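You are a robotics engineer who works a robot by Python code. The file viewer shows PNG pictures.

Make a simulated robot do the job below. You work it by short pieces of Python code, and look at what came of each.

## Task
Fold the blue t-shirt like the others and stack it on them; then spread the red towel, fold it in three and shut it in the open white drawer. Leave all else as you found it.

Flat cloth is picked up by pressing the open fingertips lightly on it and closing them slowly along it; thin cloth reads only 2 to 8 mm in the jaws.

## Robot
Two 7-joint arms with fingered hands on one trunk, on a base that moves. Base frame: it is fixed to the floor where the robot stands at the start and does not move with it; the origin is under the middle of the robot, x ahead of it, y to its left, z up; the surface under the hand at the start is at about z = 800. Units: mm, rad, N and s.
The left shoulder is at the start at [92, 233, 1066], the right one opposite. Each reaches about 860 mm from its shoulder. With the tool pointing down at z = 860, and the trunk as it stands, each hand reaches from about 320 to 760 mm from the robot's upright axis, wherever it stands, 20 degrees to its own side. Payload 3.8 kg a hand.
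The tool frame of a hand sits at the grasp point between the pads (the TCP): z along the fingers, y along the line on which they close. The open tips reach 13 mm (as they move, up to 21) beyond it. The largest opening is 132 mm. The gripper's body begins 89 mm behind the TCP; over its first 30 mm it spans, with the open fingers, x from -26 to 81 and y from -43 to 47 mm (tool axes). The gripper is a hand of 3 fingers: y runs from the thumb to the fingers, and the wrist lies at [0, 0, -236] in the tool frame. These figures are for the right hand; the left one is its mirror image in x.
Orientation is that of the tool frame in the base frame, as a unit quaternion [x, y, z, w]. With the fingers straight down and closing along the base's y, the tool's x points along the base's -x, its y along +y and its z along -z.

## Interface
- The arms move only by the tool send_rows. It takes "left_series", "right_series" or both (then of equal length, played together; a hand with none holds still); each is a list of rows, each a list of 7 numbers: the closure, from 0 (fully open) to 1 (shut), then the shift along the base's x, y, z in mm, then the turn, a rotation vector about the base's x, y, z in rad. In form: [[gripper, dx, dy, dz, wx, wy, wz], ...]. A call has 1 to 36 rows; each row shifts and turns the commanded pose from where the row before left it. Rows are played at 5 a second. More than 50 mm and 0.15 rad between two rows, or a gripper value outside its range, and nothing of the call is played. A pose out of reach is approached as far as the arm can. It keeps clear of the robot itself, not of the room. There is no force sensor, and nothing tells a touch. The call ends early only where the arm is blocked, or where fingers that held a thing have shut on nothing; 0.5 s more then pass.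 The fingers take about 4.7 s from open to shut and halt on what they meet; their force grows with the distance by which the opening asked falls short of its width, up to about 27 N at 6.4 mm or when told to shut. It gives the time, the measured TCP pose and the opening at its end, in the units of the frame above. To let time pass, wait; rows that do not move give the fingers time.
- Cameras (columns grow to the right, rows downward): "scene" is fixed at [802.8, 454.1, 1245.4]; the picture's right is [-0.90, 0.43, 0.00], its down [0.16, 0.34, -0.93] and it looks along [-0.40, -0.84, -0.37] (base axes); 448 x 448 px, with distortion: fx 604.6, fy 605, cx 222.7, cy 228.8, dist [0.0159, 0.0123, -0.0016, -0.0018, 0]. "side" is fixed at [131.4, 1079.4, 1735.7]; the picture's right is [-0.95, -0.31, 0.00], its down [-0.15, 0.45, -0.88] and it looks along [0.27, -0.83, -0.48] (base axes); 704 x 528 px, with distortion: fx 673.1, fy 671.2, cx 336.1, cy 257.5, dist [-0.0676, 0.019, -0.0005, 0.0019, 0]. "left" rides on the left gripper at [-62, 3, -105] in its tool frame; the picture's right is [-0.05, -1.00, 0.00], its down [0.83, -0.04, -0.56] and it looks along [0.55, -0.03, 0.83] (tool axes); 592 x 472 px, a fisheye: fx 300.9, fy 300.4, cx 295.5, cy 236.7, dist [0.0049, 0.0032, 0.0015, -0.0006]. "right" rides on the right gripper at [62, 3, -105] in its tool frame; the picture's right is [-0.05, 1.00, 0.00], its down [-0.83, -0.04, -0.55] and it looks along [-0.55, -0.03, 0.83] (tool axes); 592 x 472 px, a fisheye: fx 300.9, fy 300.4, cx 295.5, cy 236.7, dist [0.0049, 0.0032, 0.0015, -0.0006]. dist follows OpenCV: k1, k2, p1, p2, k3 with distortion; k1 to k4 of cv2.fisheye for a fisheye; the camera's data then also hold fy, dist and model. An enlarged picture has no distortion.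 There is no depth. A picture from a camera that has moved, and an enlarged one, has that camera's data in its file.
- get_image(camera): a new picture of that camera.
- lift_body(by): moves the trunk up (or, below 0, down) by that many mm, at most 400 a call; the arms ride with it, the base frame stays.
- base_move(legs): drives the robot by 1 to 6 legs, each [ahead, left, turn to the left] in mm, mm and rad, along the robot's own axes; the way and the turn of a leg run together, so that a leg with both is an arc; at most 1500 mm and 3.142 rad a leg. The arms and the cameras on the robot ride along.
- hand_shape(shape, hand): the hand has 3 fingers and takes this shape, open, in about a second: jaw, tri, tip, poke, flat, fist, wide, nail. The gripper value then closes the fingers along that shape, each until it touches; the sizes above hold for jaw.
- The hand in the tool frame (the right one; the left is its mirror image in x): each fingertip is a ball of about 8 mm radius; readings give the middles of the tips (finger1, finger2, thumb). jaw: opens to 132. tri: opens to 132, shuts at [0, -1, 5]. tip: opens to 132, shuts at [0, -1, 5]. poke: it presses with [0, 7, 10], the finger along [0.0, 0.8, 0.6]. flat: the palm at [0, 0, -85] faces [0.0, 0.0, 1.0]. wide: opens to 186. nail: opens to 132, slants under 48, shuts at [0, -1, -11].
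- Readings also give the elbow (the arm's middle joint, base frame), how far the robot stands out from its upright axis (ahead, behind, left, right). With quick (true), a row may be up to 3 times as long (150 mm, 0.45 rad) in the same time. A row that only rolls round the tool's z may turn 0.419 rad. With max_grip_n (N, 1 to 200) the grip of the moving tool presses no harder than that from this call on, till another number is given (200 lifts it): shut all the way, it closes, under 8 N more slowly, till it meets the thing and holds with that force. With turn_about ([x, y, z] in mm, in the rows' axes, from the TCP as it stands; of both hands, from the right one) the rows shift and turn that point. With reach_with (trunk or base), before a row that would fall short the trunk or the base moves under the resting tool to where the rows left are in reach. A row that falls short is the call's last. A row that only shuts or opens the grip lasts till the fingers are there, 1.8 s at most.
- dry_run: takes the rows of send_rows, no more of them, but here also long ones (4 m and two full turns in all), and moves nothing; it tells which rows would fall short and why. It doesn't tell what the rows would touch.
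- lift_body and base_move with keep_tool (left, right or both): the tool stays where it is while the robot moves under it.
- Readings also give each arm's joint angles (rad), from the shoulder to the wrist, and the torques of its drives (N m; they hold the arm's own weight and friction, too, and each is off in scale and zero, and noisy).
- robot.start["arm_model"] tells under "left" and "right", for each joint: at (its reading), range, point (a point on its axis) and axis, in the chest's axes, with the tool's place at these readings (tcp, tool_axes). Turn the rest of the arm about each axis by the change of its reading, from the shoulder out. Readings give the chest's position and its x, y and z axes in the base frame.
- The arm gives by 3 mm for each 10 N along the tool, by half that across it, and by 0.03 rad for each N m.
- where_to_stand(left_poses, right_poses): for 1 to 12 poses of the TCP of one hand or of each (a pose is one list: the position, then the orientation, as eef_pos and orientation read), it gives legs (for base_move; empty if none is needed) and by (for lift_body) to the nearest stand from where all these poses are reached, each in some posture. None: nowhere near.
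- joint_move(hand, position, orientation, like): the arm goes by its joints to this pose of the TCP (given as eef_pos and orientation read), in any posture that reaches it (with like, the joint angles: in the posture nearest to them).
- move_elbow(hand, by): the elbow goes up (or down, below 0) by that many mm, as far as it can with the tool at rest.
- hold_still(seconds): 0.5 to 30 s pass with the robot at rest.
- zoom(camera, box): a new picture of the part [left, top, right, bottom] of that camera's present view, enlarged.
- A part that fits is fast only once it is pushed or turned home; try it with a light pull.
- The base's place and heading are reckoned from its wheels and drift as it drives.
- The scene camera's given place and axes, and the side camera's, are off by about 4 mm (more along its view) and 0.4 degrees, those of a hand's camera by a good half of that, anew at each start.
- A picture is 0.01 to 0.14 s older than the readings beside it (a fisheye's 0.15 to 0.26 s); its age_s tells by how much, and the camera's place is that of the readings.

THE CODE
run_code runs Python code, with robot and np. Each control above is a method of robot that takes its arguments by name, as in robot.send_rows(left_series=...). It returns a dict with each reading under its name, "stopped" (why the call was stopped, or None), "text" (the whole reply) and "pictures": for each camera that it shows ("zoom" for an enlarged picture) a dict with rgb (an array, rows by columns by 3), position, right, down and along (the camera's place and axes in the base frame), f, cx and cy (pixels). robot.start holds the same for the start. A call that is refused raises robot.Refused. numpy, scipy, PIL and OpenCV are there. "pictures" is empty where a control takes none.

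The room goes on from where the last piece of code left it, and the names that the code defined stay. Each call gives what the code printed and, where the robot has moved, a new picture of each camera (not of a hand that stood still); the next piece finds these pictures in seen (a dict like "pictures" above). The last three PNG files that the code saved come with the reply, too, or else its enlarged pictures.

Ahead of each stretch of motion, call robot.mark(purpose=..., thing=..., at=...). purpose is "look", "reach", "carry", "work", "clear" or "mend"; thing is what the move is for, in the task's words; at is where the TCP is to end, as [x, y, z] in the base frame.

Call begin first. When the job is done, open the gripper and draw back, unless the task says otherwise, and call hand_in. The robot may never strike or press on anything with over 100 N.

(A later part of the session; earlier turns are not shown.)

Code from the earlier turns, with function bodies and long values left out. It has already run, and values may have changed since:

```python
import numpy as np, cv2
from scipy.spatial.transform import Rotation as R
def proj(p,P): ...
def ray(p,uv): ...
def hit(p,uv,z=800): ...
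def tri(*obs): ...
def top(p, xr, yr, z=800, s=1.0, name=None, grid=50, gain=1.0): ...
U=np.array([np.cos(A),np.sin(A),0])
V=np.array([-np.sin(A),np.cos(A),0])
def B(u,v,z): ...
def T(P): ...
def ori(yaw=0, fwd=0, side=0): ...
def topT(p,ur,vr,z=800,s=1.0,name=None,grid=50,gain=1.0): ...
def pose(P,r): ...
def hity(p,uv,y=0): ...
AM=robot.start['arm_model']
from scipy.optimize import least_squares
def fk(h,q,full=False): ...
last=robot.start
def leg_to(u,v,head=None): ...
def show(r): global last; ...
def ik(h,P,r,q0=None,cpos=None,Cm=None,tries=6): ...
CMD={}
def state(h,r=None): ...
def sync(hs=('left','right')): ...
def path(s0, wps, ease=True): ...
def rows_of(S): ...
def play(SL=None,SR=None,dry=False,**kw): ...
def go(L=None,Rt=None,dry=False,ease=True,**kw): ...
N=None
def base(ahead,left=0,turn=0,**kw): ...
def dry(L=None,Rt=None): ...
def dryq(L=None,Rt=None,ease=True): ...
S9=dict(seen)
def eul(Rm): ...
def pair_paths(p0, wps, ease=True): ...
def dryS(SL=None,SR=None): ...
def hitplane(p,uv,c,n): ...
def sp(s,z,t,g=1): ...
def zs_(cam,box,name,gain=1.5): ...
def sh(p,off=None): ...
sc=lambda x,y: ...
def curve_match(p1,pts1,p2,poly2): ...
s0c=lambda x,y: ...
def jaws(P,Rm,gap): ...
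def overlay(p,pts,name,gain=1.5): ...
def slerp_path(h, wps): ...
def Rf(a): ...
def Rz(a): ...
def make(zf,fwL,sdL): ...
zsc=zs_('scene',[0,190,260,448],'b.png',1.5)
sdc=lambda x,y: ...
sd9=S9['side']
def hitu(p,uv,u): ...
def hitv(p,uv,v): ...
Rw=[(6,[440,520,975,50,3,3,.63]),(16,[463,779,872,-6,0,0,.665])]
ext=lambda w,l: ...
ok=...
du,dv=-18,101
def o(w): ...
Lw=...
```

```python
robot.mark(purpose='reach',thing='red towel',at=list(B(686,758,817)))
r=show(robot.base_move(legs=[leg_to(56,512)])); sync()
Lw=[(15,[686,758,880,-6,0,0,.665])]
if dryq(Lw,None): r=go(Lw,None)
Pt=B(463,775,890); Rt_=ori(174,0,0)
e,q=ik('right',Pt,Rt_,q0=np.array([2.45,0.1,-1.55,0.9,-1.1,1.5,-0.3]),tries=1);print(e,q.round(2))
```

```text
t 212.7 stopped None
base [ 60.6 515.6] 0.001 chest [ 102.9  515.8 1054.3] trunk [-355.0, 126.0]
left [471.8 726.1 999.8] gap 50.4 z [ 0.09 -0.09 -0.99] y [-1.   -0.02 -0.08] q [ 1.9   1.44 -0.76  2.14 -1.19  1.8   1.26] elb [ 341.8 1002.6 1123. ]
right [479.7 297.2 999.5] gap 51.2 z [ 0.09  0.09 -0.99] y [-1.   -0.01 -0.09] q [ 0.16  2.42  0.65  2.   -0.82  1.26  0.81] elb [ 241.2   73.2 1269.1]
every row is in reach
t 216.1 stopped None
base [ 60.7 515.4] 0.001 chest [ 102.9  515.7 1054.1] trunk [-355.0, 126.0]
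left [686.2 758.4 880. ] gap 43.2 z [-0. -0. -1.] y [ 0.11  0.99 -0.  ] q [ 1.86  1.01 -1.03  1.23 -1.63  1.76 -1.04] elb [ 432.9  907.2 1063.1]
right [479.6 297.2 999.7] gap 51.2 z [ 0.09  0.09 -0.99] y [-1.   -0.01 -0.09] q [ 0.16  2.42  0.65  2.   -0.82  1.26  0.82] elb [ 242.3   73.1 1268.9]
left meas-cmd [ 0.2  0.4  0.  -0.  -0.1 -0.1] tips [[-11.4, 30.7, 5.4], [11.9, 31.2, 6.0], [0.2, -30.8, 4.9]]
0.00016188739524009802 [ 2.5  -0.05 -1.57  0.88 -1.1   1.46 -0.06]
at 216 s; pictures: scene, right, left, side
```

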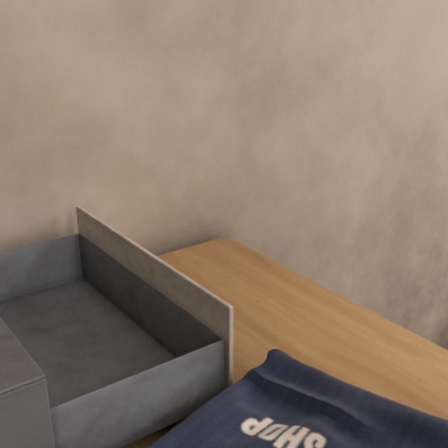

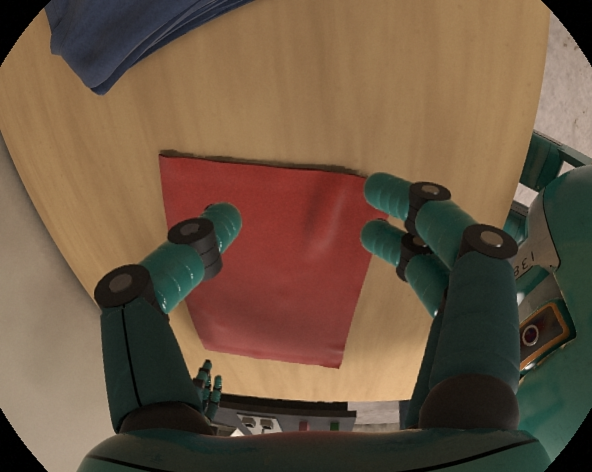

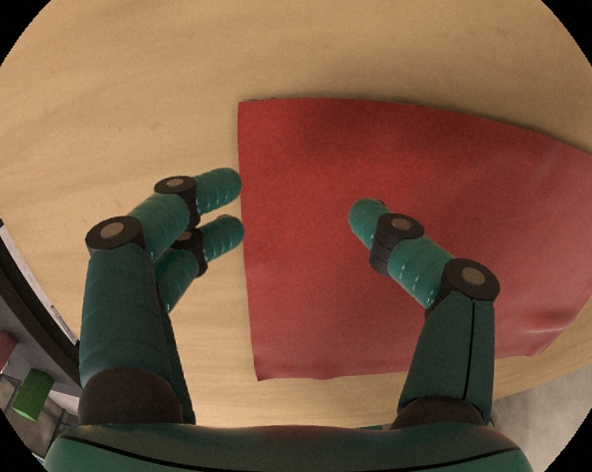

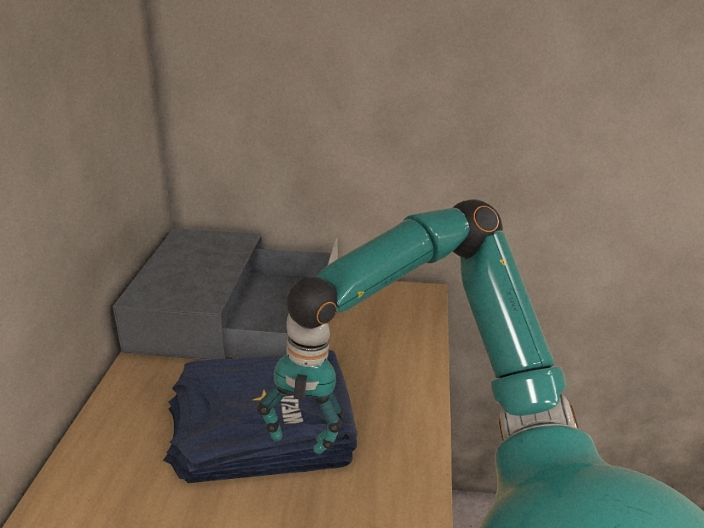

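```python
qs=np.array(last['right_joint angles']);Cm=np.array(last['chest axes']).T;cp=np.array(last['chest position'])
for f in np.linspace(0,1,6):
    P,M,pts=fk('right',qs+(q-qs)*f,True);print(T(Cm@P+cp),T(Cm@pts[3]+cp))
print('left edge',[T(hit(seen['left'],uv,807)) for uv in ((238,102),(242,180),(258,380))])
robot.mark(purpose='reach',thing='red towel',at=list(B(463,779,813)))
r=show(robot.joint_move(hand='right',position=list(map(float,Pt)),orientation=list(map(float,Rt_.as_quat())),like=list(map(float,q))))
sync(['right']);print(CMD)
```

```text
[ 479.6  297.  1000.4] [ 241.8   73.1 1269.2]
[ 545.9  187.4 1031.6] [ 205.3  -22.6 1150.4]
[613.6 237.6 966.6] [ 289.7  -10.9 1018.7]
[633.5 458.7 932.2] [421.3 117.2 986. ]
[543.3 677.5 920.2] [ 473.4  309.6 1060.3]
[463. 775. 890.] [ 389.7  485.8 1146.9]
left edge [array([725.7, 788.6, 807. ]), array([675.4, 792.4, 807. ]), array([427.7, 815.5, 807. ])]
Traceback (most recent call last):
  File "code106", line 6, in <module>
    r=show(robot.joint_move(hand='right',position=list(map(float,Pt)),orientation=list(map(float,Rt_.as_quat())),like=list(map(float,q))))
           ~~~~~~~~~~~~~~~~^^^^^^^^^^^^^^^^^^^^^^^^^^^^^^^^^^^^^^^^^^^^^^^^^^^^^^^^^^^^^^^^^^^^^^^^^^^^^^^^^^^^^^^^^^^^^^^^^^^^^^^^^^^^^^
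Refused: it found no way there; nothing moved
at 216 s; pictures: scene, side
```

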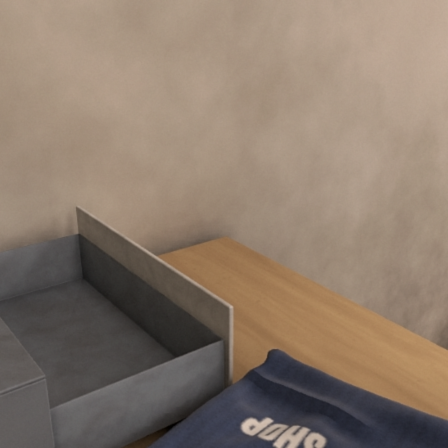

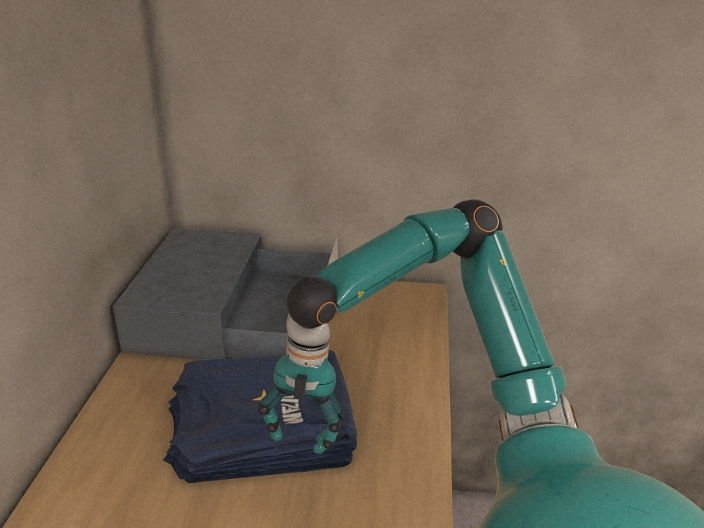

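```python
def selfmotion(h,qs,vals,j=0):
    P,M=fk(h,qs);q=qs.copy();rg=np.array(AM[h]['range'])
    for val in vals:
        def f(x):
            p,m=fk(h,x);return np.r_[p-P,200*R.from_matrix(m@M.T).as_rotvec(),100*(x[j]-val),0.01*(x-q)]
        s=least_squares(f,q);q=s.x;pts=fk(h,q,True)[2]
        print(q.round(2),round(np.linalg.norm(s.fun[:7]),1),T(Cm@pts[3]+cp),((q<rg[:,0])|(q>rg[:,1])).nonzero()[0]+1)
selfmotion('right',qs,np.arange(0.2,2.7,0.25))
```

```text
[ 0.2   2.44  0.59  2.   -0.79  1.24  0.79] 0.0 [ 238.    78.6 1275.9] []
[ 0.44  3.    0.    2.02 -0.13  0.95  0.17] 0.8 [ 190.   222.1 1355.9] [2]
[ 0.5   2.95  0.    2.07 -0.19  0.92  0.22] 22.6 [ 176.2  206.7 1355.5] [2]
[ 0.57  2.89  0.    2.13 -0.27  0.9   0.29] 44.3 [ 162.4  185.4 1351.9] [2]
[ 0.65  2.78  0.    2.19 -0.39  0.89  0.4 ] 65.7 [ 149.1  150.4 1340.9] [2]
[ 1.52  0.82 -0.    2.11 -1.44  2.51  1.4 ] 7.9 [425.2 131.5 971. ] [6]
[ 1.7   1.33 -0.48  2.11 -1.26  1.96  1.26] 0.0 [ 363.1   37.8 1081.7] []
[ 1.95  1.49 -0.85  2.12 -1.18  1.76  1.18] 0.0 [ 332.9   24.3 1134.1] []
[ 2.2   1.55 -1.16  2.13 -1.14  1.64  1.13] 0.0 [ 315.4   23.  1165.5] []
[ 2.45  1.58 -1.47  2.14 -1.11  1.55  1.09] 0.0 [ 302.1   25.4 1190.2] []
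at 216 s; pictures: none, as the robot has not moved
```

```python
P_s=np.array(last['right_eef_pos']);res=[]
for tgt in ((480,700,900),(500,620,920),(520,560,930),(540,500,940),(500,480,960),(520,400,980)):
  for yw in (174,140):
    for q0 in ([1.6,0.8,-0.6,1.6,-1.3,1.9,0.2],[2.0,0.6,-1.2,1.5,-1.2,1.6,0.2],[2.4,0.3,-1.5,1.2,-1.1,1.5,0.]):
        e,q=ik('right',B(*tgt),ori(yw,0,0),q0=np.array(q0),tries=1)
        if e>2: continue
        pts=np.array([Cm@fk('right',qs+(q-qs)*f)[0]+cp for f in np.linspace(0,1,21)])
        d=B(*tgt)-P_s;t=np.clip((pts-P_s)@d/(d@d),0,1);dev=np.linalg.norm(pts-P_s-t[:,None]*d,axis=1).max()
        res.append((round(dev),tgt,yw,q.round(2),round(pts[:,2].min()),round(T(pts)[:,1].min())))
for x in sorted(res,key=lambda x:x[0])[:16]: print(x)
print([x[0] for x in res if x[1]==(480,700,900)])
```

```text
(89, (500, 480, 960), 140, array([ 2.49,  0.93, -1.57,  1.85, -1.11,  1.46,  0.52]), 959, 214)
(91, (500, 480, 960), 174, array([ 2.42,  0.92, -1.47,  1.85, -1.16,  1.52, -0.04]), 959, 211)
(97, (500, 480, 960), 140, array([ 2.2 ,  0.88, -1.18,  1.84, -1.28,  1.72,  0.62]), 955, 203)
(98, (500, 480, 960), 174, array([ 2.16,  0.86, -1.13,  1.84, -1.31,  1.76,  0.04]), 953, 201)
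(98, (520, 400, 980), 140, array([ 2.47,  1.14, -1.56,  1.87, -1.11,  1.54,  0.36]), 969, 203)
(99, (520, 400, 980), 174, array([ 2.4 ,  1.14, -1.46,  1.87, -1.14,  1.59, -0.21]), 969, 202)
(102, (520, 560, 930), 140, array([ 2.47,  0.66, -1.6 ,  1.61, -1.13,  1.41,  0.53]), 930, 206)
(104, (540, 500, 940), 140, array([ 2.44,  0.83, -1.6 ,  1.67, -1.15,  1.45,  0.44]), 937, 202)
(104, (520, 400, 980), 140, array([ 2.16,  1.09, -1.13,  1.87, -1.25,  1.78,  0.45]), 967, 195)
(105, (500, 620, 920), 140, array([ 2.48,  0.49, -1.6 ,  1.5 , -1.12,  1.39,  0.6 ]), 920, 206)
(105, (520, 560, 930), 174, array([ 2.4 ,  0.66, -1.51,  1.61, -1.19,  1.47, -0.04]), 930, 203)
(105, (520, 400, 980), 174, array([ 2.12,  1.07, -1.08,  1.87, -1.27,  1.81, -0.13]), 966, 194)
(106, (540, 500, 940), 174, array([ 2.38,  0.83, -1.51,  1.67, -1.2 ,  1.5 , -0.13]), 937, 199)
(106, (500, 480, 960), 174, array([ 1.98,  0.75, -0.87,  1.83, -1.44,  1.97,  0.09]), 943, 193)
(106, (500, 480, 960), 140, array([ 1.98,  0.75, -0.87,  1.83, -1.44,  1.97,  0.68]), 943, 193)
(109, (500, 620, 920), 174, array([ 2.43,  0.49, -1.52,  1.5 , -1.19,  1.45,  0.03]), 920, 202)
[162, 143, 131, 164, 141, 125]
at 216 s; pictures: none, as the robot has not moved
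```

```python
Pt=B(500,540,945);Rt_=ori(140,0,0)
e,q=ik('right',Pt,Rt_,q0=np.array([2.47,0.7,-1.6,1.65,-1.13,1.41,0.53]),tries=1);print(e,q.round(2))
r=show(robot.joint_move(hand='right',position=list(map(float,Pt)),orientation=list(map(float,Rt_.as_quat())),like=list(map(float,q))))
sync(['right'])
Rw=[(11,[463,779,876,174,0,0,.665])]
ok=dryq([(14,[686,758,880,-6,0,0,.665]),(17,[686,758,817,-6,0,0,.7]),(24,[672,660,905,-6,0,8,1]),(32,[660,545,832,-6,0,15,1])],Rw+[(14,[463,779,876,174,0,0,.665]),(17,[463,779,813,174,0,0,.7]),(24,[450,683,900,174,0,8,1]),(32,[437,569,828,174,0,15,1])])
if ok: r=go(None,Rw)
```

```text
7.200163485684024e-05 [ 2.5   0.74 -1.59  1.72 -1.11  1.42  0.57]
Traceback (most recent call last):
  File "code109", line 3, in <module>
    r=show(robot.joint_move(hand='right',position=list(map(float,Pt)),orientation=list(map(float,Rt_.as_quat())),like=list(map(float,q))))
           ~~~~~~~~~~~~~~~~^^^^^^^^^^^^^^^^^^^^^^^^^^^^^^^^^^^^^^^^^^^^^^^^^^^^^^^^^^^^^^^^^^^^^^^^^^^^^^^^^^^^^^^^^^^^^^^^^^^^^^^^^^^^^^
Refused: it found no way there; nothing moved
at 216 s; pictures: scene, side
```

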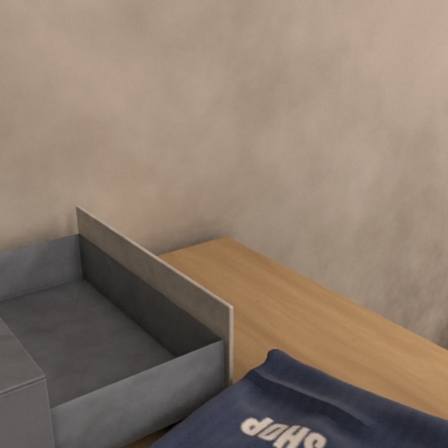

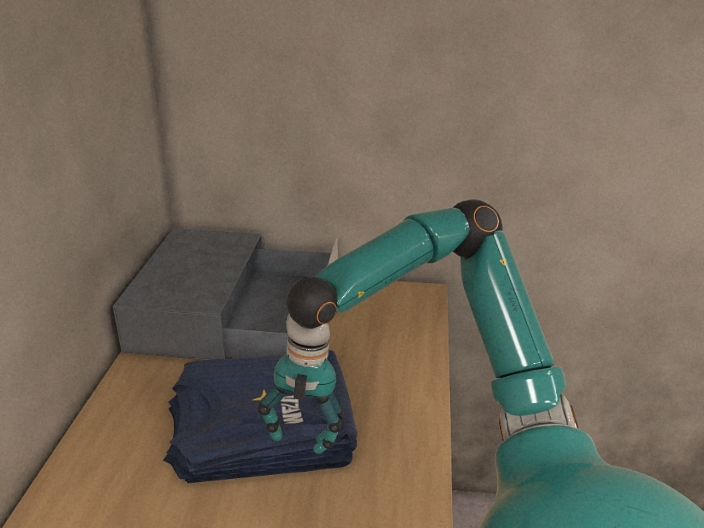

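```python
def dryq2(L=None,Rt=None,n=260):
    kw={}
    for h,w in (('left',L),('right',Rt)):
        if w: kw[h+'_series']=rows_of(path(CMD[h],w))
    r=robot.dry_run(**kw); t=' '.join(l for l in r['text'].split('\n') if 'fingertips' not in l); return t.startswith('every row'),t[:n]
good=[]
for v1 in ([500,230,1020,90,40,10],[520,260,1000,90,50,25],[480,300,1020,90,45,35],[560,250,980,90,55,20],[470,220,1080,90,35,0]):
  for v2 in ([600,380,950,110,40,20],[640,300,950,110,35,10],[540,450,950,120,35,35]):
    w=[(9,v1+[.62]),(18,v2+[.63]),(36,[463,779,876,174,0,0,.665])]
    ok,t=dryq2(None,w,130);print(v1,v2,t)
    if ok: good.append(w)
```

```text
[500, 230, 1020, 90, 40, 10] [600, 380, 950, 110, 40, 20] right hand would fall short: row 22, 23, 24, 25, 26, 27, 28, 29, 30, 31, 32, 33, 34, 35, 36 (row 22: joint 2 at its end (1 is at t
[500, 230, 1020, 90, 40, 10] [640, 300, 950, 110, 35, 10] right hand would fall short: row 23, 24, 25, 26, 27, 28, 29, 30, 31, 32, 33, 34, 35, 36 (row 23: joint 2 at its end (1 is at the s
[500, 230, 1020, 90, 40, 10] [540, 450, 950, 120, 35, 35] right hand would fall short: row 21, 22, 23, 24, 25, 26, 27, 28, 29, 30, 31, 32, 33, 34, 35, 36 (row 21: joint 2 at its end (1 is 
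[520, 260, 1000, 90, 50, 25] [600, 380, 950, 110, 40, 20] right hand would fall short: row 22, 23, 24, 25, 26, 27, 28, 29, 30, 31, 32, 33, 34, 35, 36 (row 22: joint 2 at its end (1 is at t
[520, 260, 1000, 90, 50, 25] [640, 300, 950, 110, 35, 10] right hand would fall short: row 23, 24, 25, 26, 27, 28, 29, 30, 31, 32, 33, 34, 35, 36 (row 23: joint 2 at its end (1 is at the s
[520, 260, 1000, 90, 50, 25] [540, 450, 950, 120, 35, 35] right hand would fall short: row 21, 22, 23, 24, 25, 26, 27, 28, 29, 30, 31, 32, 33, 34, 35, 36 (row 21: joint 2 at its end (1 is 
[480, 300, 1020, 90, 45, 35] [600, 380, 950, 110, 40, 20] right hand would fall short: row 8, 21, 22, 23, 24, 25, 26, 27, 28, 29, 30, 31, 32, 33, 34, 35, 36 (row 8: joint 4 at its end (1 i
[480, 300, 1020, 90, 45, 35] [640, 300, 950, 110, 35, 10] right hand would fall short: row 8, 23, 24, 25, 26, 27, 28, 29, 30, 31, 32, 33, 34, 35, 36 (row 8: joint 4 at its end (1 is at the
[480, 300, 1020, 90, 45, 35] [540, 450, 950, 120, 35, 35] right hand would fall short: row 8, 21, 22, 23, 24, 25, 26, 27, 28, 29, 30, 31, 32, 33, 34, 35, 36 (row 8: joint 4 at its end (1 i
[560, 250, 980, 90, 55, 20] [600, 380, 950, 110, 40, 20] right hand would fall short: row 22, 23, 24, 25, 26, 27, 28, 29, 30, 31, 32, 33, 34, 35, 36 (row 22: joint 2 at its end (1 is at t
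[560, 250, 980, 90, 55, 20] [640, 300, 950, 110, 35, 10] right hand would fall short: row 23, 24, 25, 26, 27, 28, 29, 30, 31, 32, 33, 34, 35, 36 (row 23: joint 2 at its end (1 is at the s
[560, 250, 980, 90, 55, 20] [540, 450, 950, 120, 35, 35] right hand would fall short: row 21, 22, 23, 24, 25, 26, 27, 28, 29, 30, 31, 32, 33, 34, 35, 36 (row 21: joint 2 at its end (1 is 
[470, 220, 1080, 90, 35, 0] [600, 380, 950, 110, 40, 20] right hand would fall short: row 21, 22, 23, 24, 25, 26, 27, 28, 29, 30, 31, 32, 33, 34, 35, 36 (row 21: joint 2 at its end (1 is 
[470, 220, 1080, 90, 35, 0] [640, 300, 950, 110, 35, 10] right hand would fall short: row 23, 24, 25, 26, 27, 28, 29, 30, 31, 32, 33, 34, 35, 36 (row 23: joint 2 at its end (1 is at the s
[470, 220, 1080, 90, 35, 0] [540, 450, 950, 120, 35, 35] right hand would fall short: row 21, 22, 23, 24, 25, 26, 27, 28, 29, 30, 31, 32, 33, 34, 35, 36 (row 21: joint 2 at its end (1 is
at 216 s; pictures: scene, side
```

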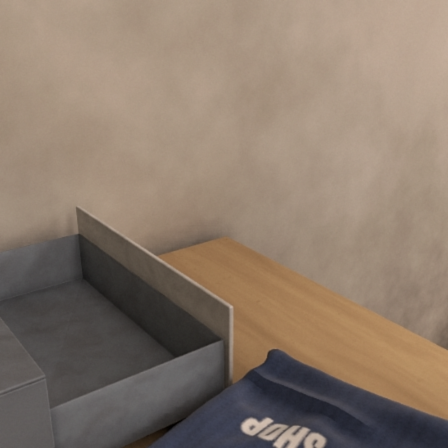

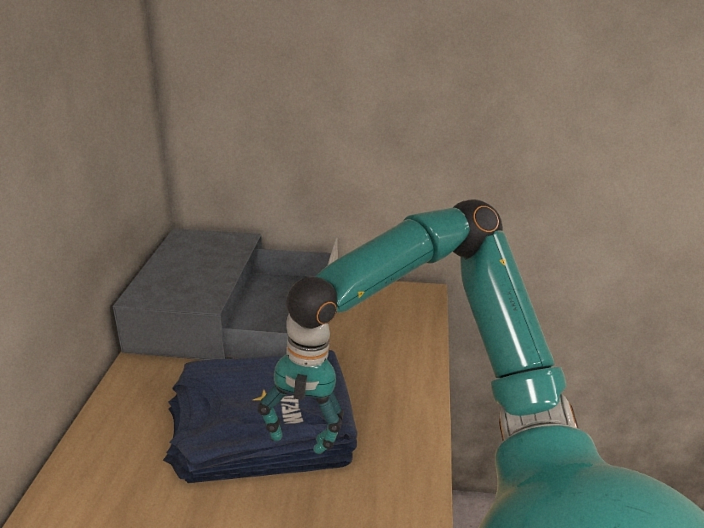

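```python
def selfmotion2(h,q,step,n):
    P,M=fk(h,q);rg=np.array(AM[h]['range']);prev=None
    def res(x):
        p,m=fk(h,x);return np.r_[p-P,200*R.from_matrix(m@M.T).as_rotvec()]
    for k in range(n):
        J=np.array([(res(q+1e-5*np.eye(7)[i])-res(q))/1e-5 for i in range(7)]).T
        nv=np.linalg.svd(J)[2][-1]
        if prev is None: nv*=-np.sign(nv[1])
        else: nv*=np.sign(nv@prev)
        prev=nv;q=q+step*nv
        for it in range(3):
            J=np.array([(res(q+1e-5*np.eye(7)[i])-res(q))/1e-5 for i in range(7)]).T;q=q-np.linalg.pinv(J)@res(q)
        if k%2: print(q.round(2),T(Cm@fk(h,q,True)[2][3]+cp),((q<rg[:,0])|(q>rg[:,1])).nonzero()[0]+1)
print('here');selfmotion2('right',qs.copy(),0.25,20)
e,q1=ik('right',B(590,380,960),ori(105,38,18),q0=qs,tries=1);print('tilted',e,q1.round(2),T(Cm@fk('right',q1,True)[2][3]+cp));selfmotion2('right',q1,0.25,20)
```

```text
here
[-0.11  2.31  0.99  1.99 -0.95  1.39  0.92] [ 261.4   51.4 1234.4] []
[-0.41  2.27  1.35  1.98 -1.05  1.49  0.99] [ 277.    40.4 1205.9] []
[-0.73  2.26  1.71  1.98 -1.13  1.59  1.04] [ 291.    34.8 1179.3] []
[-1.04  2.3   2.07  1.99 -1.22  1.7   1.09] [ 306.1   33.4 1149.9] []
[-1.32  2.39  2.42  2.   -1.31  1.85  1.13] [ 325.2   38.6 1111.7] [1]
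[-1.54  2.56  2.75  2.01 -1.42  2.07  1.18] [ 350.6   59.5 1059.3] [1 3 6]
[-1.64  2.82  3.01  2.02 -1.57  2.35  1.21] [ 378.2  106.6 1002.1] [1 2 3 6]
[-1.65  3.09  3.21  2.02 -1.77  2.64  1.16] [398.4 174.1 960.3] [1 2 3 6]
[-1.62  3.29  3.34  2.01 -2.07  2.85  0.97] [406.7 232.4 943.6] [1 2 3 6]
[-1.59  3.4   3.42  2.01 -2.43  2.94  0.67] [408.5 265.2 940.2] [1 2 3 6]
tilted 0.0020646388395436123 [-0.14  2.5   0.79  2.17 -1.75  0.66  1.42] [ 290.5   94.9 1255.1]
[-0.43  2.4   1.13  2.16 -1.81  0.84  1.36] [ 305.6   68.7 1213.1] []
[-0.74  2.36  1.48  2.16 -1.86  0.98  1.31] [ 317.1   54.5 1175.3] []
[-1.06  2.37  1.83  2.16 -1.92  1.12  1.26] [ 327.1   47.3 1137.2] []
[-1.36  2.43  2.18  2.17 -1.99  1.27  1.2 ] [ 337.    46.9 1092.9] [1]
[-1.63  2.57  2.5   2.18 -2.08  1.46  1.1 ] [ 347.3   58.3 1036. ] [1 2]
[-1.81  2.79  2.78  2.19 -2.2   1.68  0.96] [356.2  91.7 968.6] [1 2 3]
[-1.9   3.06  2.99  2.19 -2.38  1.91  0.76] [360.2 149.9 907.9] [1 2 3]
[-1.92  3.33  3.15  2.2  -2.61  2.08  0.51] [358.3 221.8 869. ] [1 2 3 6]
[-1.9   3.57  3.3   2.19 -2.88  2.18  0.22] [351.8 294.8 854.2] [1 2 3 5 6]
[-1.84  3.79  3.45  2.19 -3.16  2.21 -0.08] [342.  363.4 859.2] [1 2 3 5 6]
at 216 s; pictures: none, as the robot has not moved
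```

```python
cands=[((470,720,960),174),((480,640,1000),160),((500,540,1020),140),((500,460,1020),120),((520,400,1020),100),((480,300,1020),90),((540,260,1020),90)]
done=False
for tgt,yw in cands:
    for q0 in ([2.45,0.7,-1.55,1.7,-1.13,1.5,0.4],[2.0,1.0,-1.0,1.8,-1.25,1.8,0.6]):
        Rt_=ori(yw,8,0);e,q=ik('right',B(*tgt),Rt_,q0=np.array(q0),tries=1)
        if e>2: print(tgt,'no ik',round(e));continue
        try:
            r=robot.joint_move(hand='right',position=list(map(float,B(*tgt))),orientation=list(map(float,Rt_.as_quat())),like=list(map(float,q)))
            print('moved',tgt,q.round(2));show(r);done=True;break
        except robot.Refused as ex: print(tgt,q.round(2),ex)
    if done: break
if done: sync(['right'])
```

```text
(470, 720, 960) [ 2.58  0.2  -1.48  1.25 -1.21  1.49  0.11] it found no way there; nothing moved
(470, 720, 960) [ 2.38  0.15 -1.18  1.25 -1.51  1.73  0.16] it found no way there; nothing moved
(480, 640, 1000) [ 2.61  0.47 -1.47  1.51 -1.16  1.51  0.35] it found no way there; nothing moved
(480, 640, 1000) [ 2.35  0.4  -1.12  1.5  -1.44  1.8   0.43] it found no way there; nothing moved
(500, 540, 1020) [ 2.58  0.77 -1.46  1.73 -1.15  1.55  0.63] it found no way there; nothing moved
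(500, 540, 1020) [ 2.29  0.68 -1.06  1.72 -1.38  1.85  0.72] it found no way there; nothing moved
(500, 460, 1020) [ 2.62  1.02 -1.55  1.91 -1.12  1.51  0.89] it found no way there; nothing moved
moved (500, 460, 1020) [ 2.23  0.92 -1.02  1.9  -1.32  1.86  1.01]
t 221.9 stopped None
base [ 60.7 515.4] 0.001 chest [ 102.9  515.9 1054.6] trunk [-355.0, 126.0]
left [686.  758.2 879.6] gap 43.2 z [-0. -0. -1.] y [ 0.1   0.99 -0.  ] q [ 1.86  1.01 -1.03  1.23 -1.63  1.76 -1.04] elb [ 431.9  907.5 1063. ]
right [ 500.8  460.4 1019.9] gap 51.2 z [ 0.14 -0.   -0.99] y [-0.86 -0.5  -0.12] q [ 2.25  0.93 -1.06  1.9  -1.31  1.83  1.01] elb [ 438.6  176.9 1166. ]
at 222 s; pictures: scene, right, side
```

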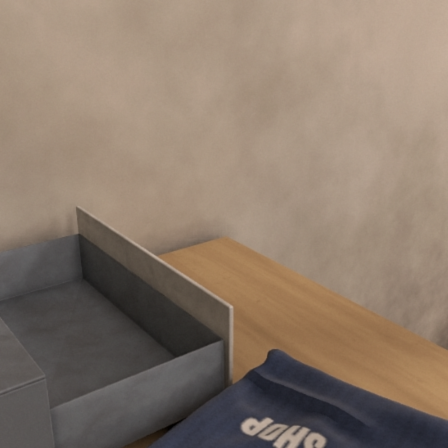

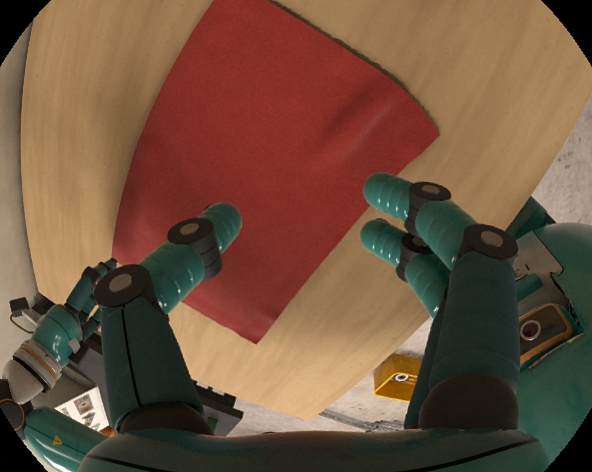

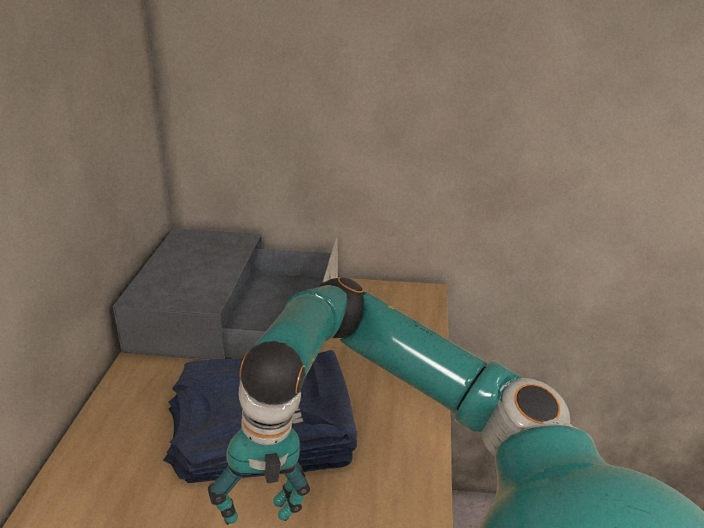

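```python
Rw=[(13,[463,779,876,174,0,0,.665])]
ok=dryq([(14,[686,758,880,-6,0,0,.665]),(17,[686,758,817,-6,0,0,.7]),(24,[672,660,905,-6,0,8,1]),(32,[660,545,832,-6,0,15,1])],Rw+[(14,[463,779,876,174,0,0,.665]),(17,[463,779,813,174,0,0,.7]),(24,[450,683,900,174,0,8,1]),(32,[437,569,828,174,0,15,1])])
if ok: r=go(None,Rw)
```

```text
every row is in reach
t 224.9 stopped None
base [ 60.7 515.4] 0.001 chest [ 102.5  515.8 1055.1] trunk [-355.0, 126.0]
left [685.9 758.1 879.7] gap 43.2 z [-0. -0. -1.] y [ 0.1   0.99 -0.  ] q [ 1.86  1.   -1.03  1.23 -1.63  1.75 -1.04] elb [ 431.8  907.2 1064.1]
right [462.6 777.8 875.7] gap 44.4 z [-0. -0. -1.] y [-0.1  -0.99  0.  ] q [ 2.31 -0.09 -1.27  0.87 -1.48  1.61 -0.01] elb [ 400.3  486.  1097.2]
right meas-cmd [-0.4 -1.2 -0.3  0.2 -0.2 -0.1] tips [[12.0, 31.1, 5.4], [-11.7, 31.5, 6.4], [-0.2, -32.3, 3.8]]
at 225 s; pictures: scene, right, side
```

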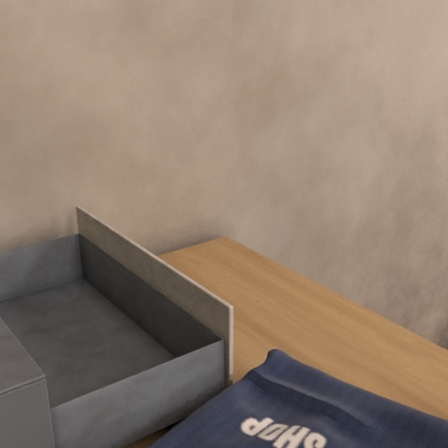

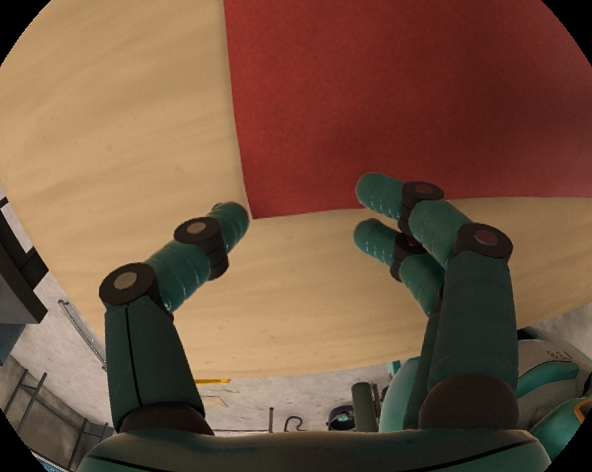

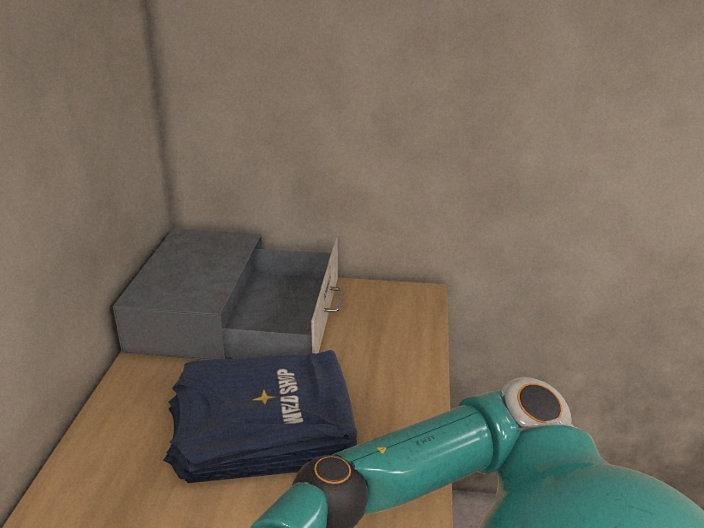

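```python
c1=T(hit(seen['right'],(252,218),802));c2=T(hit(seen['right'],(238,150),802));print(c1,c2)
vR=np.interp(464,[c1[0],c2[0]],[c1[1],c2[1]])-35;print(vR)
Lw=[(4,[687,757,834,-6,0,0,N]),(8,[687,757,817,-6,0,0,N])];Rw=[(4,[461,vR,830,174,0,0,N]),(8,[461,vR,813,174,0,0,N])]
if dryq(Lw,Rw): r=go(Lw,Rw)
```

```text
[426.1 813.3 802. ] [475.3 811.3 802. ]
776.7593495934959
every row is in reach
t 226.9 stopped None
base [ 60.7 515.4] 0.001 chest [ 101.9  515.3 1055.3] trunk [-355.0, 126.0]
left [686.5 756.7 820.9] gap 43.2 z [ 0.  0. -1.] y [0.1  0.99 0.  ] q [ 1.76  0.98 -1.05  1.24 -1.68  1.65 -1.04] elb [ 430.   908.7 1036. ]
right [460.7 775.8 815.6] gap 44.4 z [-0. -0. -1.] y [-0.1  -0.99  0.  ] q [ 2.21 -0.11 -1.34  0.9  -1.53  1.53  0.01] elb [ 405.   483.2 1063.8]
left meas-cmd [-0.5 -0.3  3.9  0.1  0.1  0.2] tips [[-11.3, 29.6, 4.7], [12.1, 30.5, 5.9], [0.2, -30.8, 4.9]]
right meas-cmd [-0.3 -1.   2.6  0.2 -0.1 -0.1] tips [[12.3, 29.6, 5.2], [-11.7, 30.1, 5.1], [-0.2, -32.3, 3.8]]
at 227 s; pictures: scene, right, left, side
```

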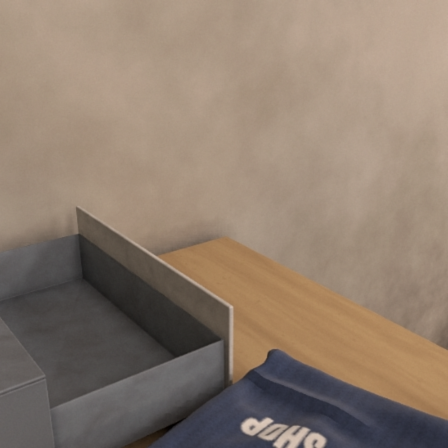

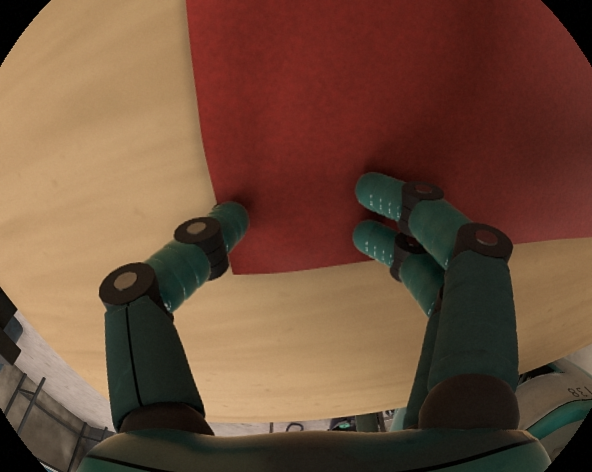

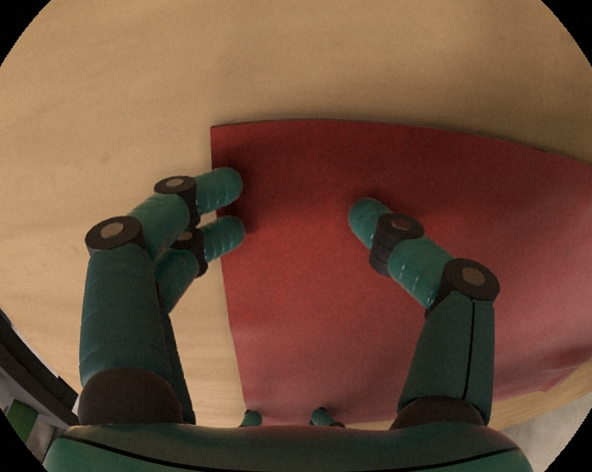

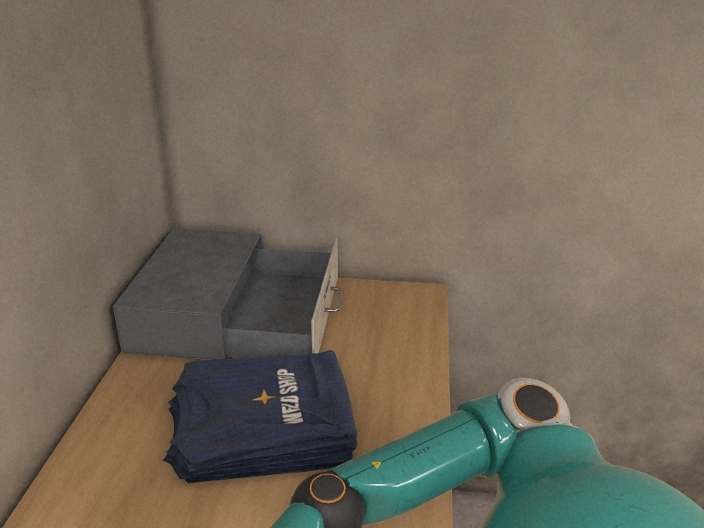

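```python
robot.mark(purpose='work',thing='red towel',at=list(B(686,744,818)))
r=go([(9,[685.5,744,818,N,N,N,.94]),(11,[N,N,N,N,N,N,1]),(13,[N]*7)],[(9,[459.5,764,813,N,N,N,.94]),(11,[N,N,N,N,N,N,1]),(13,[N]*7)],ease=False)
robot.zoom(camera='right',box=[200,100,400,300]);robot.zoom(camera='left',box=[200,100,400,300])
```

```text
t 230.1 stopped None
base [ 60.7 515.4] 0.001 chest [ 102.4  515.7 1055.1] trunk [-355.0, 126.0]
left [685.2 743.6 819. ] gap 10.0 z [ 0.  0. -1.] y [0.1  0.99 0.  ] q [ 1.77  0.96 -1.06  1.25 -1.68  1.65 -1.01] elb [ 433.1  903.1 1034. ]
right [458.9 763.7 814.1] gap 8.0 z [-0.  0. -1.] y [-0.1  -0.99 -0.  ] q [ 2.19 -0.05 -1.35  1.   -1.53  1.52  0.05] elb [ 416.2  467.7 1063.8]
left meas-cmd [-0.3 -0.4  1.   0.1 -0.  -0. ] tips [[-11.7, 9.1, 2.4], [12.3, 10.3, 2.3], [-0.4, -6.9, 1.4]]
right meas-cmd [-0.6 -0.3  1.1  0.2 -0.2  0. ] tips [[12.7, 7.3, 3.5], [-11.4, 8.2, 3.0], [0.6, -7.2, 0.8]]
at 230 s; pictures: scene, right, left, side, 299_zoom.png, 300_zoom.png
```

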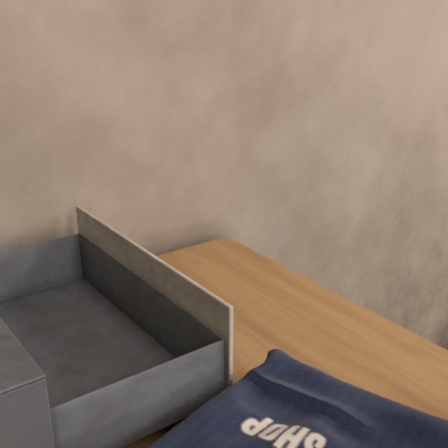

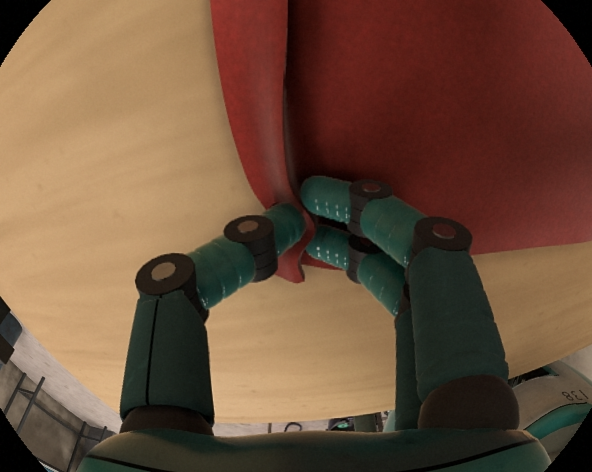

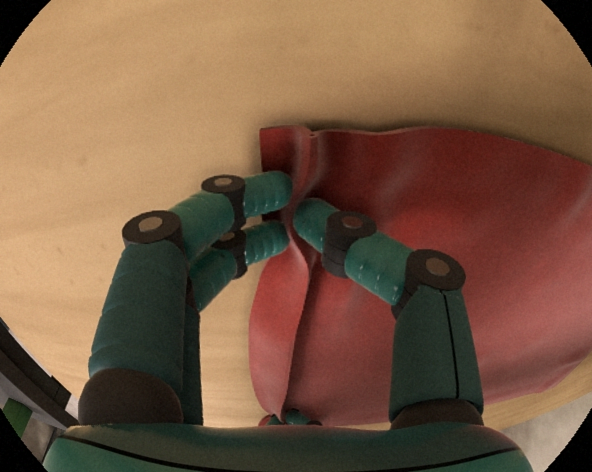

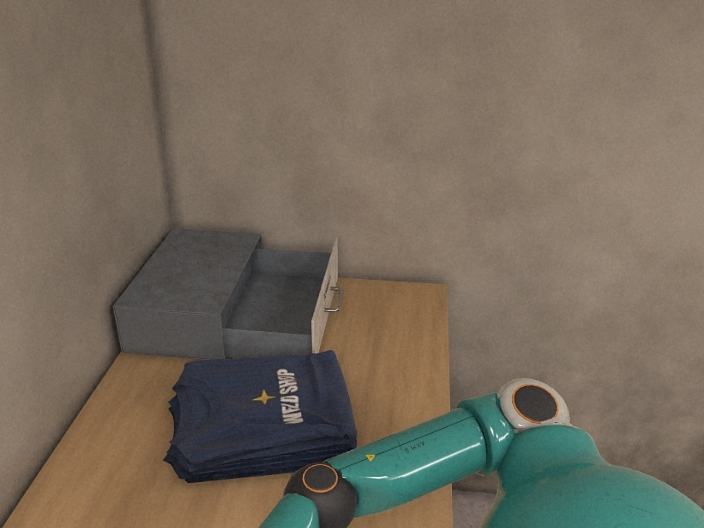

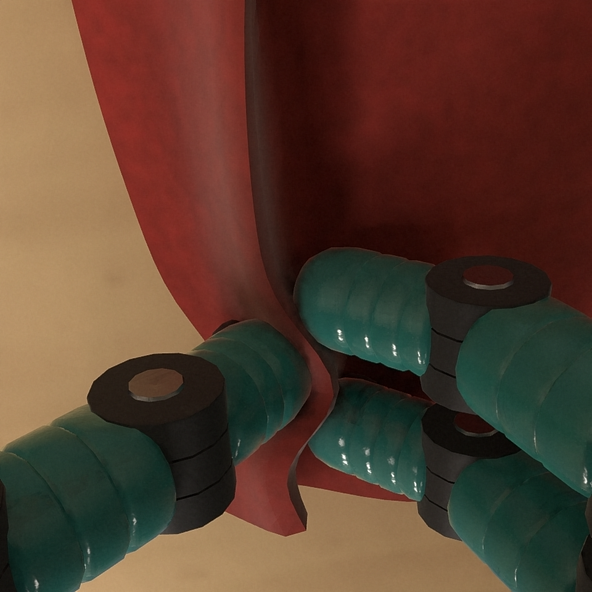

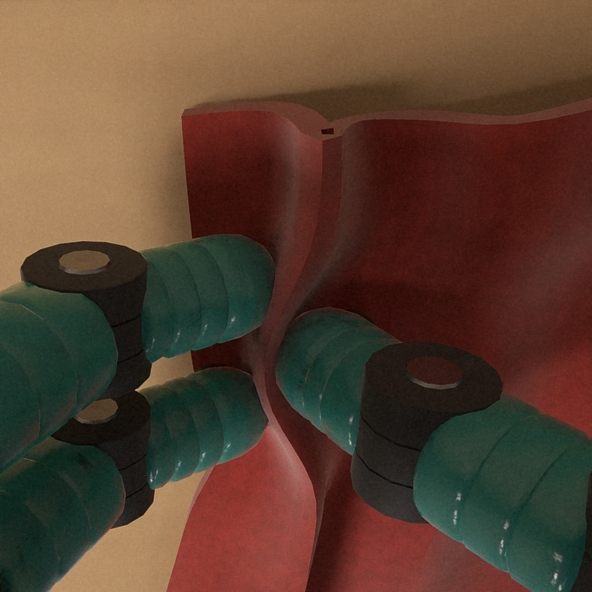

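```python
d=np.array([-0.113,-0.994]);L0=np.array([685.5,744]);R0_=np.array([459.5,764])
def fw_(P0,s,z,yaw,side,g=1): q=P0+d*s; return [q[0],q[1],z,yaw,0,side,g]
Lw=[(5,fw_(L0,25,872,-6,2)),(10,fw_(L0,95,898,-6,10)),(17,fw_(L0,152,845,-6,20))]
Rw=[(5,fw_(R0_,25,868,174,2)),(10,fw_(R0_,95,894,174,10)),(17,fw_(R0_,152,841,174,20))]
robot.mark(purpose='work',thing='red towel',at=list(B(668,593,845)))
if dryq(Lw,Rw): r=go(Lw,Rw)
```

```text
every row is in reach
t 234.5 stopped None
base [ 60.7 515.4] 0.001 chest [ 102.7  515.8 1054.5] trunk [-355.0, 126.0]
left [668.3 592.7 845.3] gap 10.4 z [ 0.    0.34 -0.94] y [0.1  0.94 0.34] q [ 2.08  0.51 -1.38  1.02 -1.7   1.82 -0.74] elb [ 472.8  739.3 1074.9]
right [442.  612.4 840.9] gap 6.8 z [-0.    0.34 -0.94] y [-0.1  -0.94 -0.34] q [ 1.92  0.65 -1.21  2.   -1.66  1.31  0.29] elb [ 470.8  236.  1041.2]
left meas-cmd [-0.1 -0.2  0.3  0.1  0.2 -0.1] tips [[-11.7, 9.1, 2.4], [12.3, 10.3, 2.3], [-0.4, -6.9, 1.4]]
right meas-cmd [-0.4 -0.5 -0.1  0.4 -0.2 -0.3] tips [[12.7, 7.3, 3.5], [-11.8, 7.3, 2.5], [-0.7, -6.5, 1.8]]
at 235 s; pictures: scene, right, left, side
```

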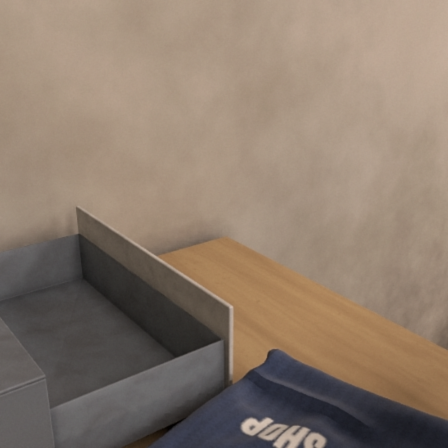

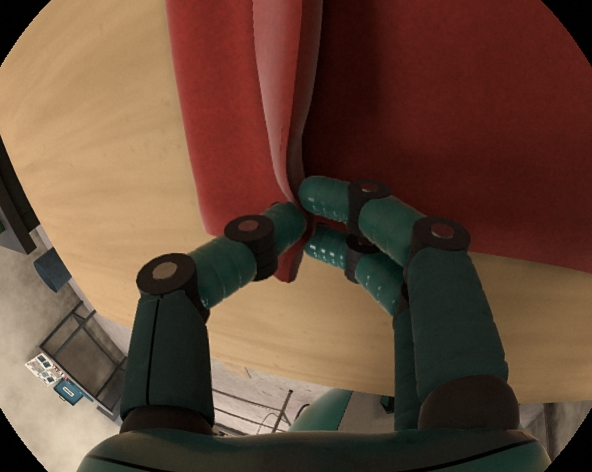

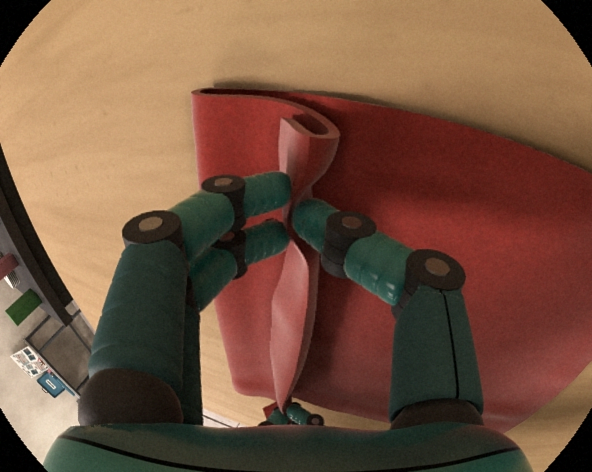

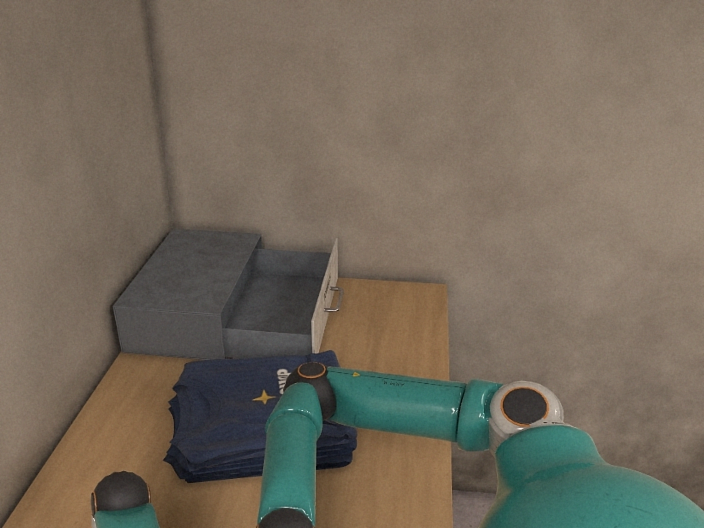

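```python
S20=dict(seen)
topT(S20['left'],(350,800),(300,800),z=812,s=1.8,name='a.png',gain=1.3)
topT(S20['right'],(350,800),(300,800),z=808,s=1.8,name='b.png',gain=1.3)
```

```text
at 235 s; pictures: a.png, b.png
```

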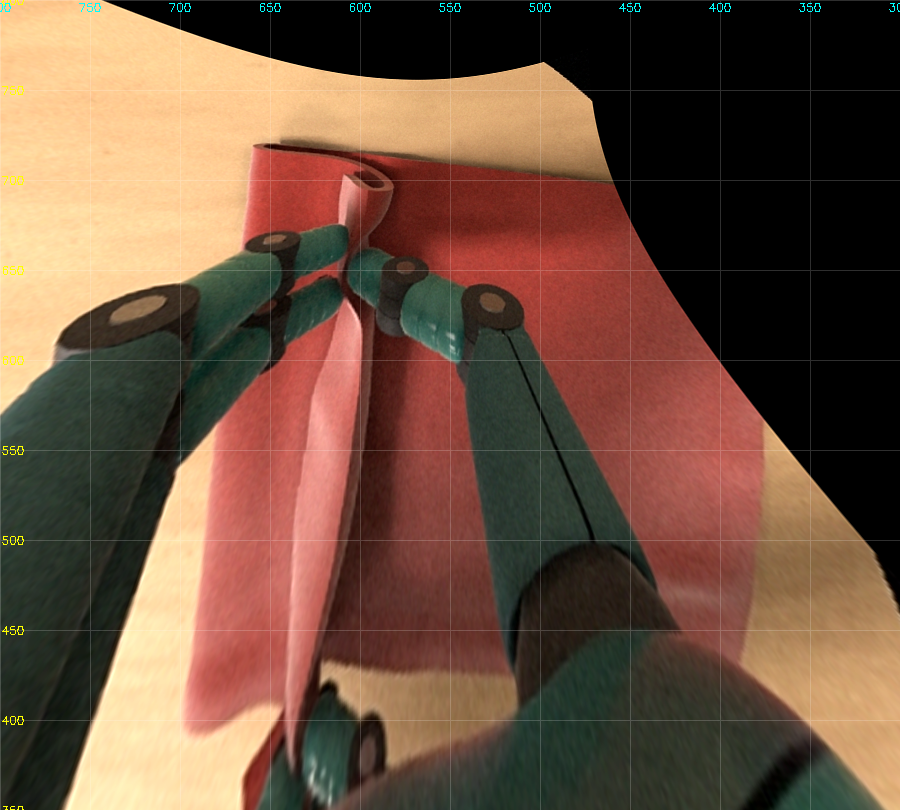

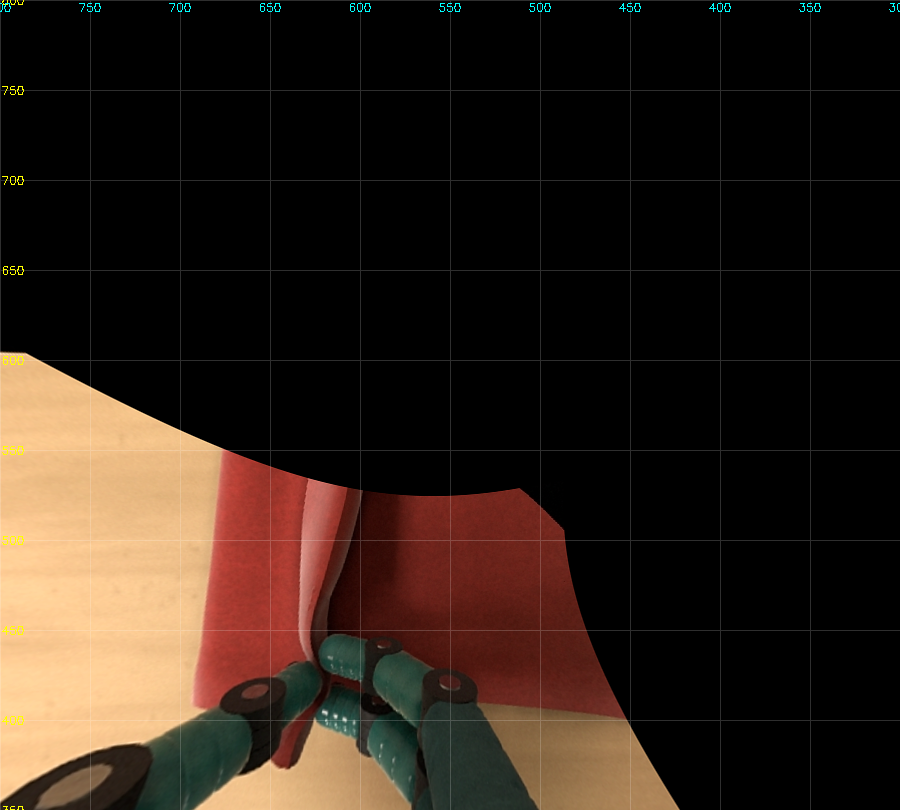

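```python
Lw=[(3,fw_(L0,170,835,-6,20)),(8,fw_(L0,186,833,-6,8,.76)),(14,fw_(L0,255,833,-6,0,.70)),(19,fw_(L0,300,885,-6,0,.665)),(24,[634,384,885,-7,0,0,.665])]
Rw=[(3,fw_(R0_,170,831,174,20)),(8,fw_(R0_,186,829,174,8,.76)),(14,fw_(R0_,255,829,174,0,.70)),(19,fw_(R0_,300,881,174,0,.665)),(24,[428,420,881,172,0,0,.665])]
if dryq(Lw,Rw):
    SL,SR=path(CMD['left'],Lw),path(CMD['right'],Rw)
    robot.mark(purpose='work',thing='red towel',at=list(B(657,490,833)))
    r=play(SL,SR)
```

```text
every row is in reach
t 240.0 stopped None
base [ 60.7 515.4] 0.001 chest [ 102.8  515.5 1054. ] trunk [-355.0, 126.0]
left [633.8 384.3 884.4] gap 42.0 z [-0.  0. -1.] y [0.12 0.99 0.  ] q [ 2.22  0.11 -1.22  0.6  -1.58  1.68 -0.74] elb [ 439.4  609.1 1091.2]
right [427.5 419.6 880.6] gap 43.6 z [-0.  0. -1.] y [-0.14 -0.99 -0.  ] q [ 2.01  1.07 -1.19  2.27 -1.38  1.59  0.23] elb [ 428.3  121.  1104. ]
left meas-cmd [-0.2  0.3 -0.6 -0.1 -0.1  0.1] tips [[-11.6, 30.3, 6.2], [12.8, 30.2, 6.4], [0.8, -30.9, 4.1]]
right meas-cmd [-0.5 -0.4 -0.4  0.2 -0.2  0.1] tips [[12.3, 30.4, 4.9], [-12.2, 30.1, 5.0], [-0.8, -30.7, 4.3]]
at 240 s; pictures: scene, right, left, side
```

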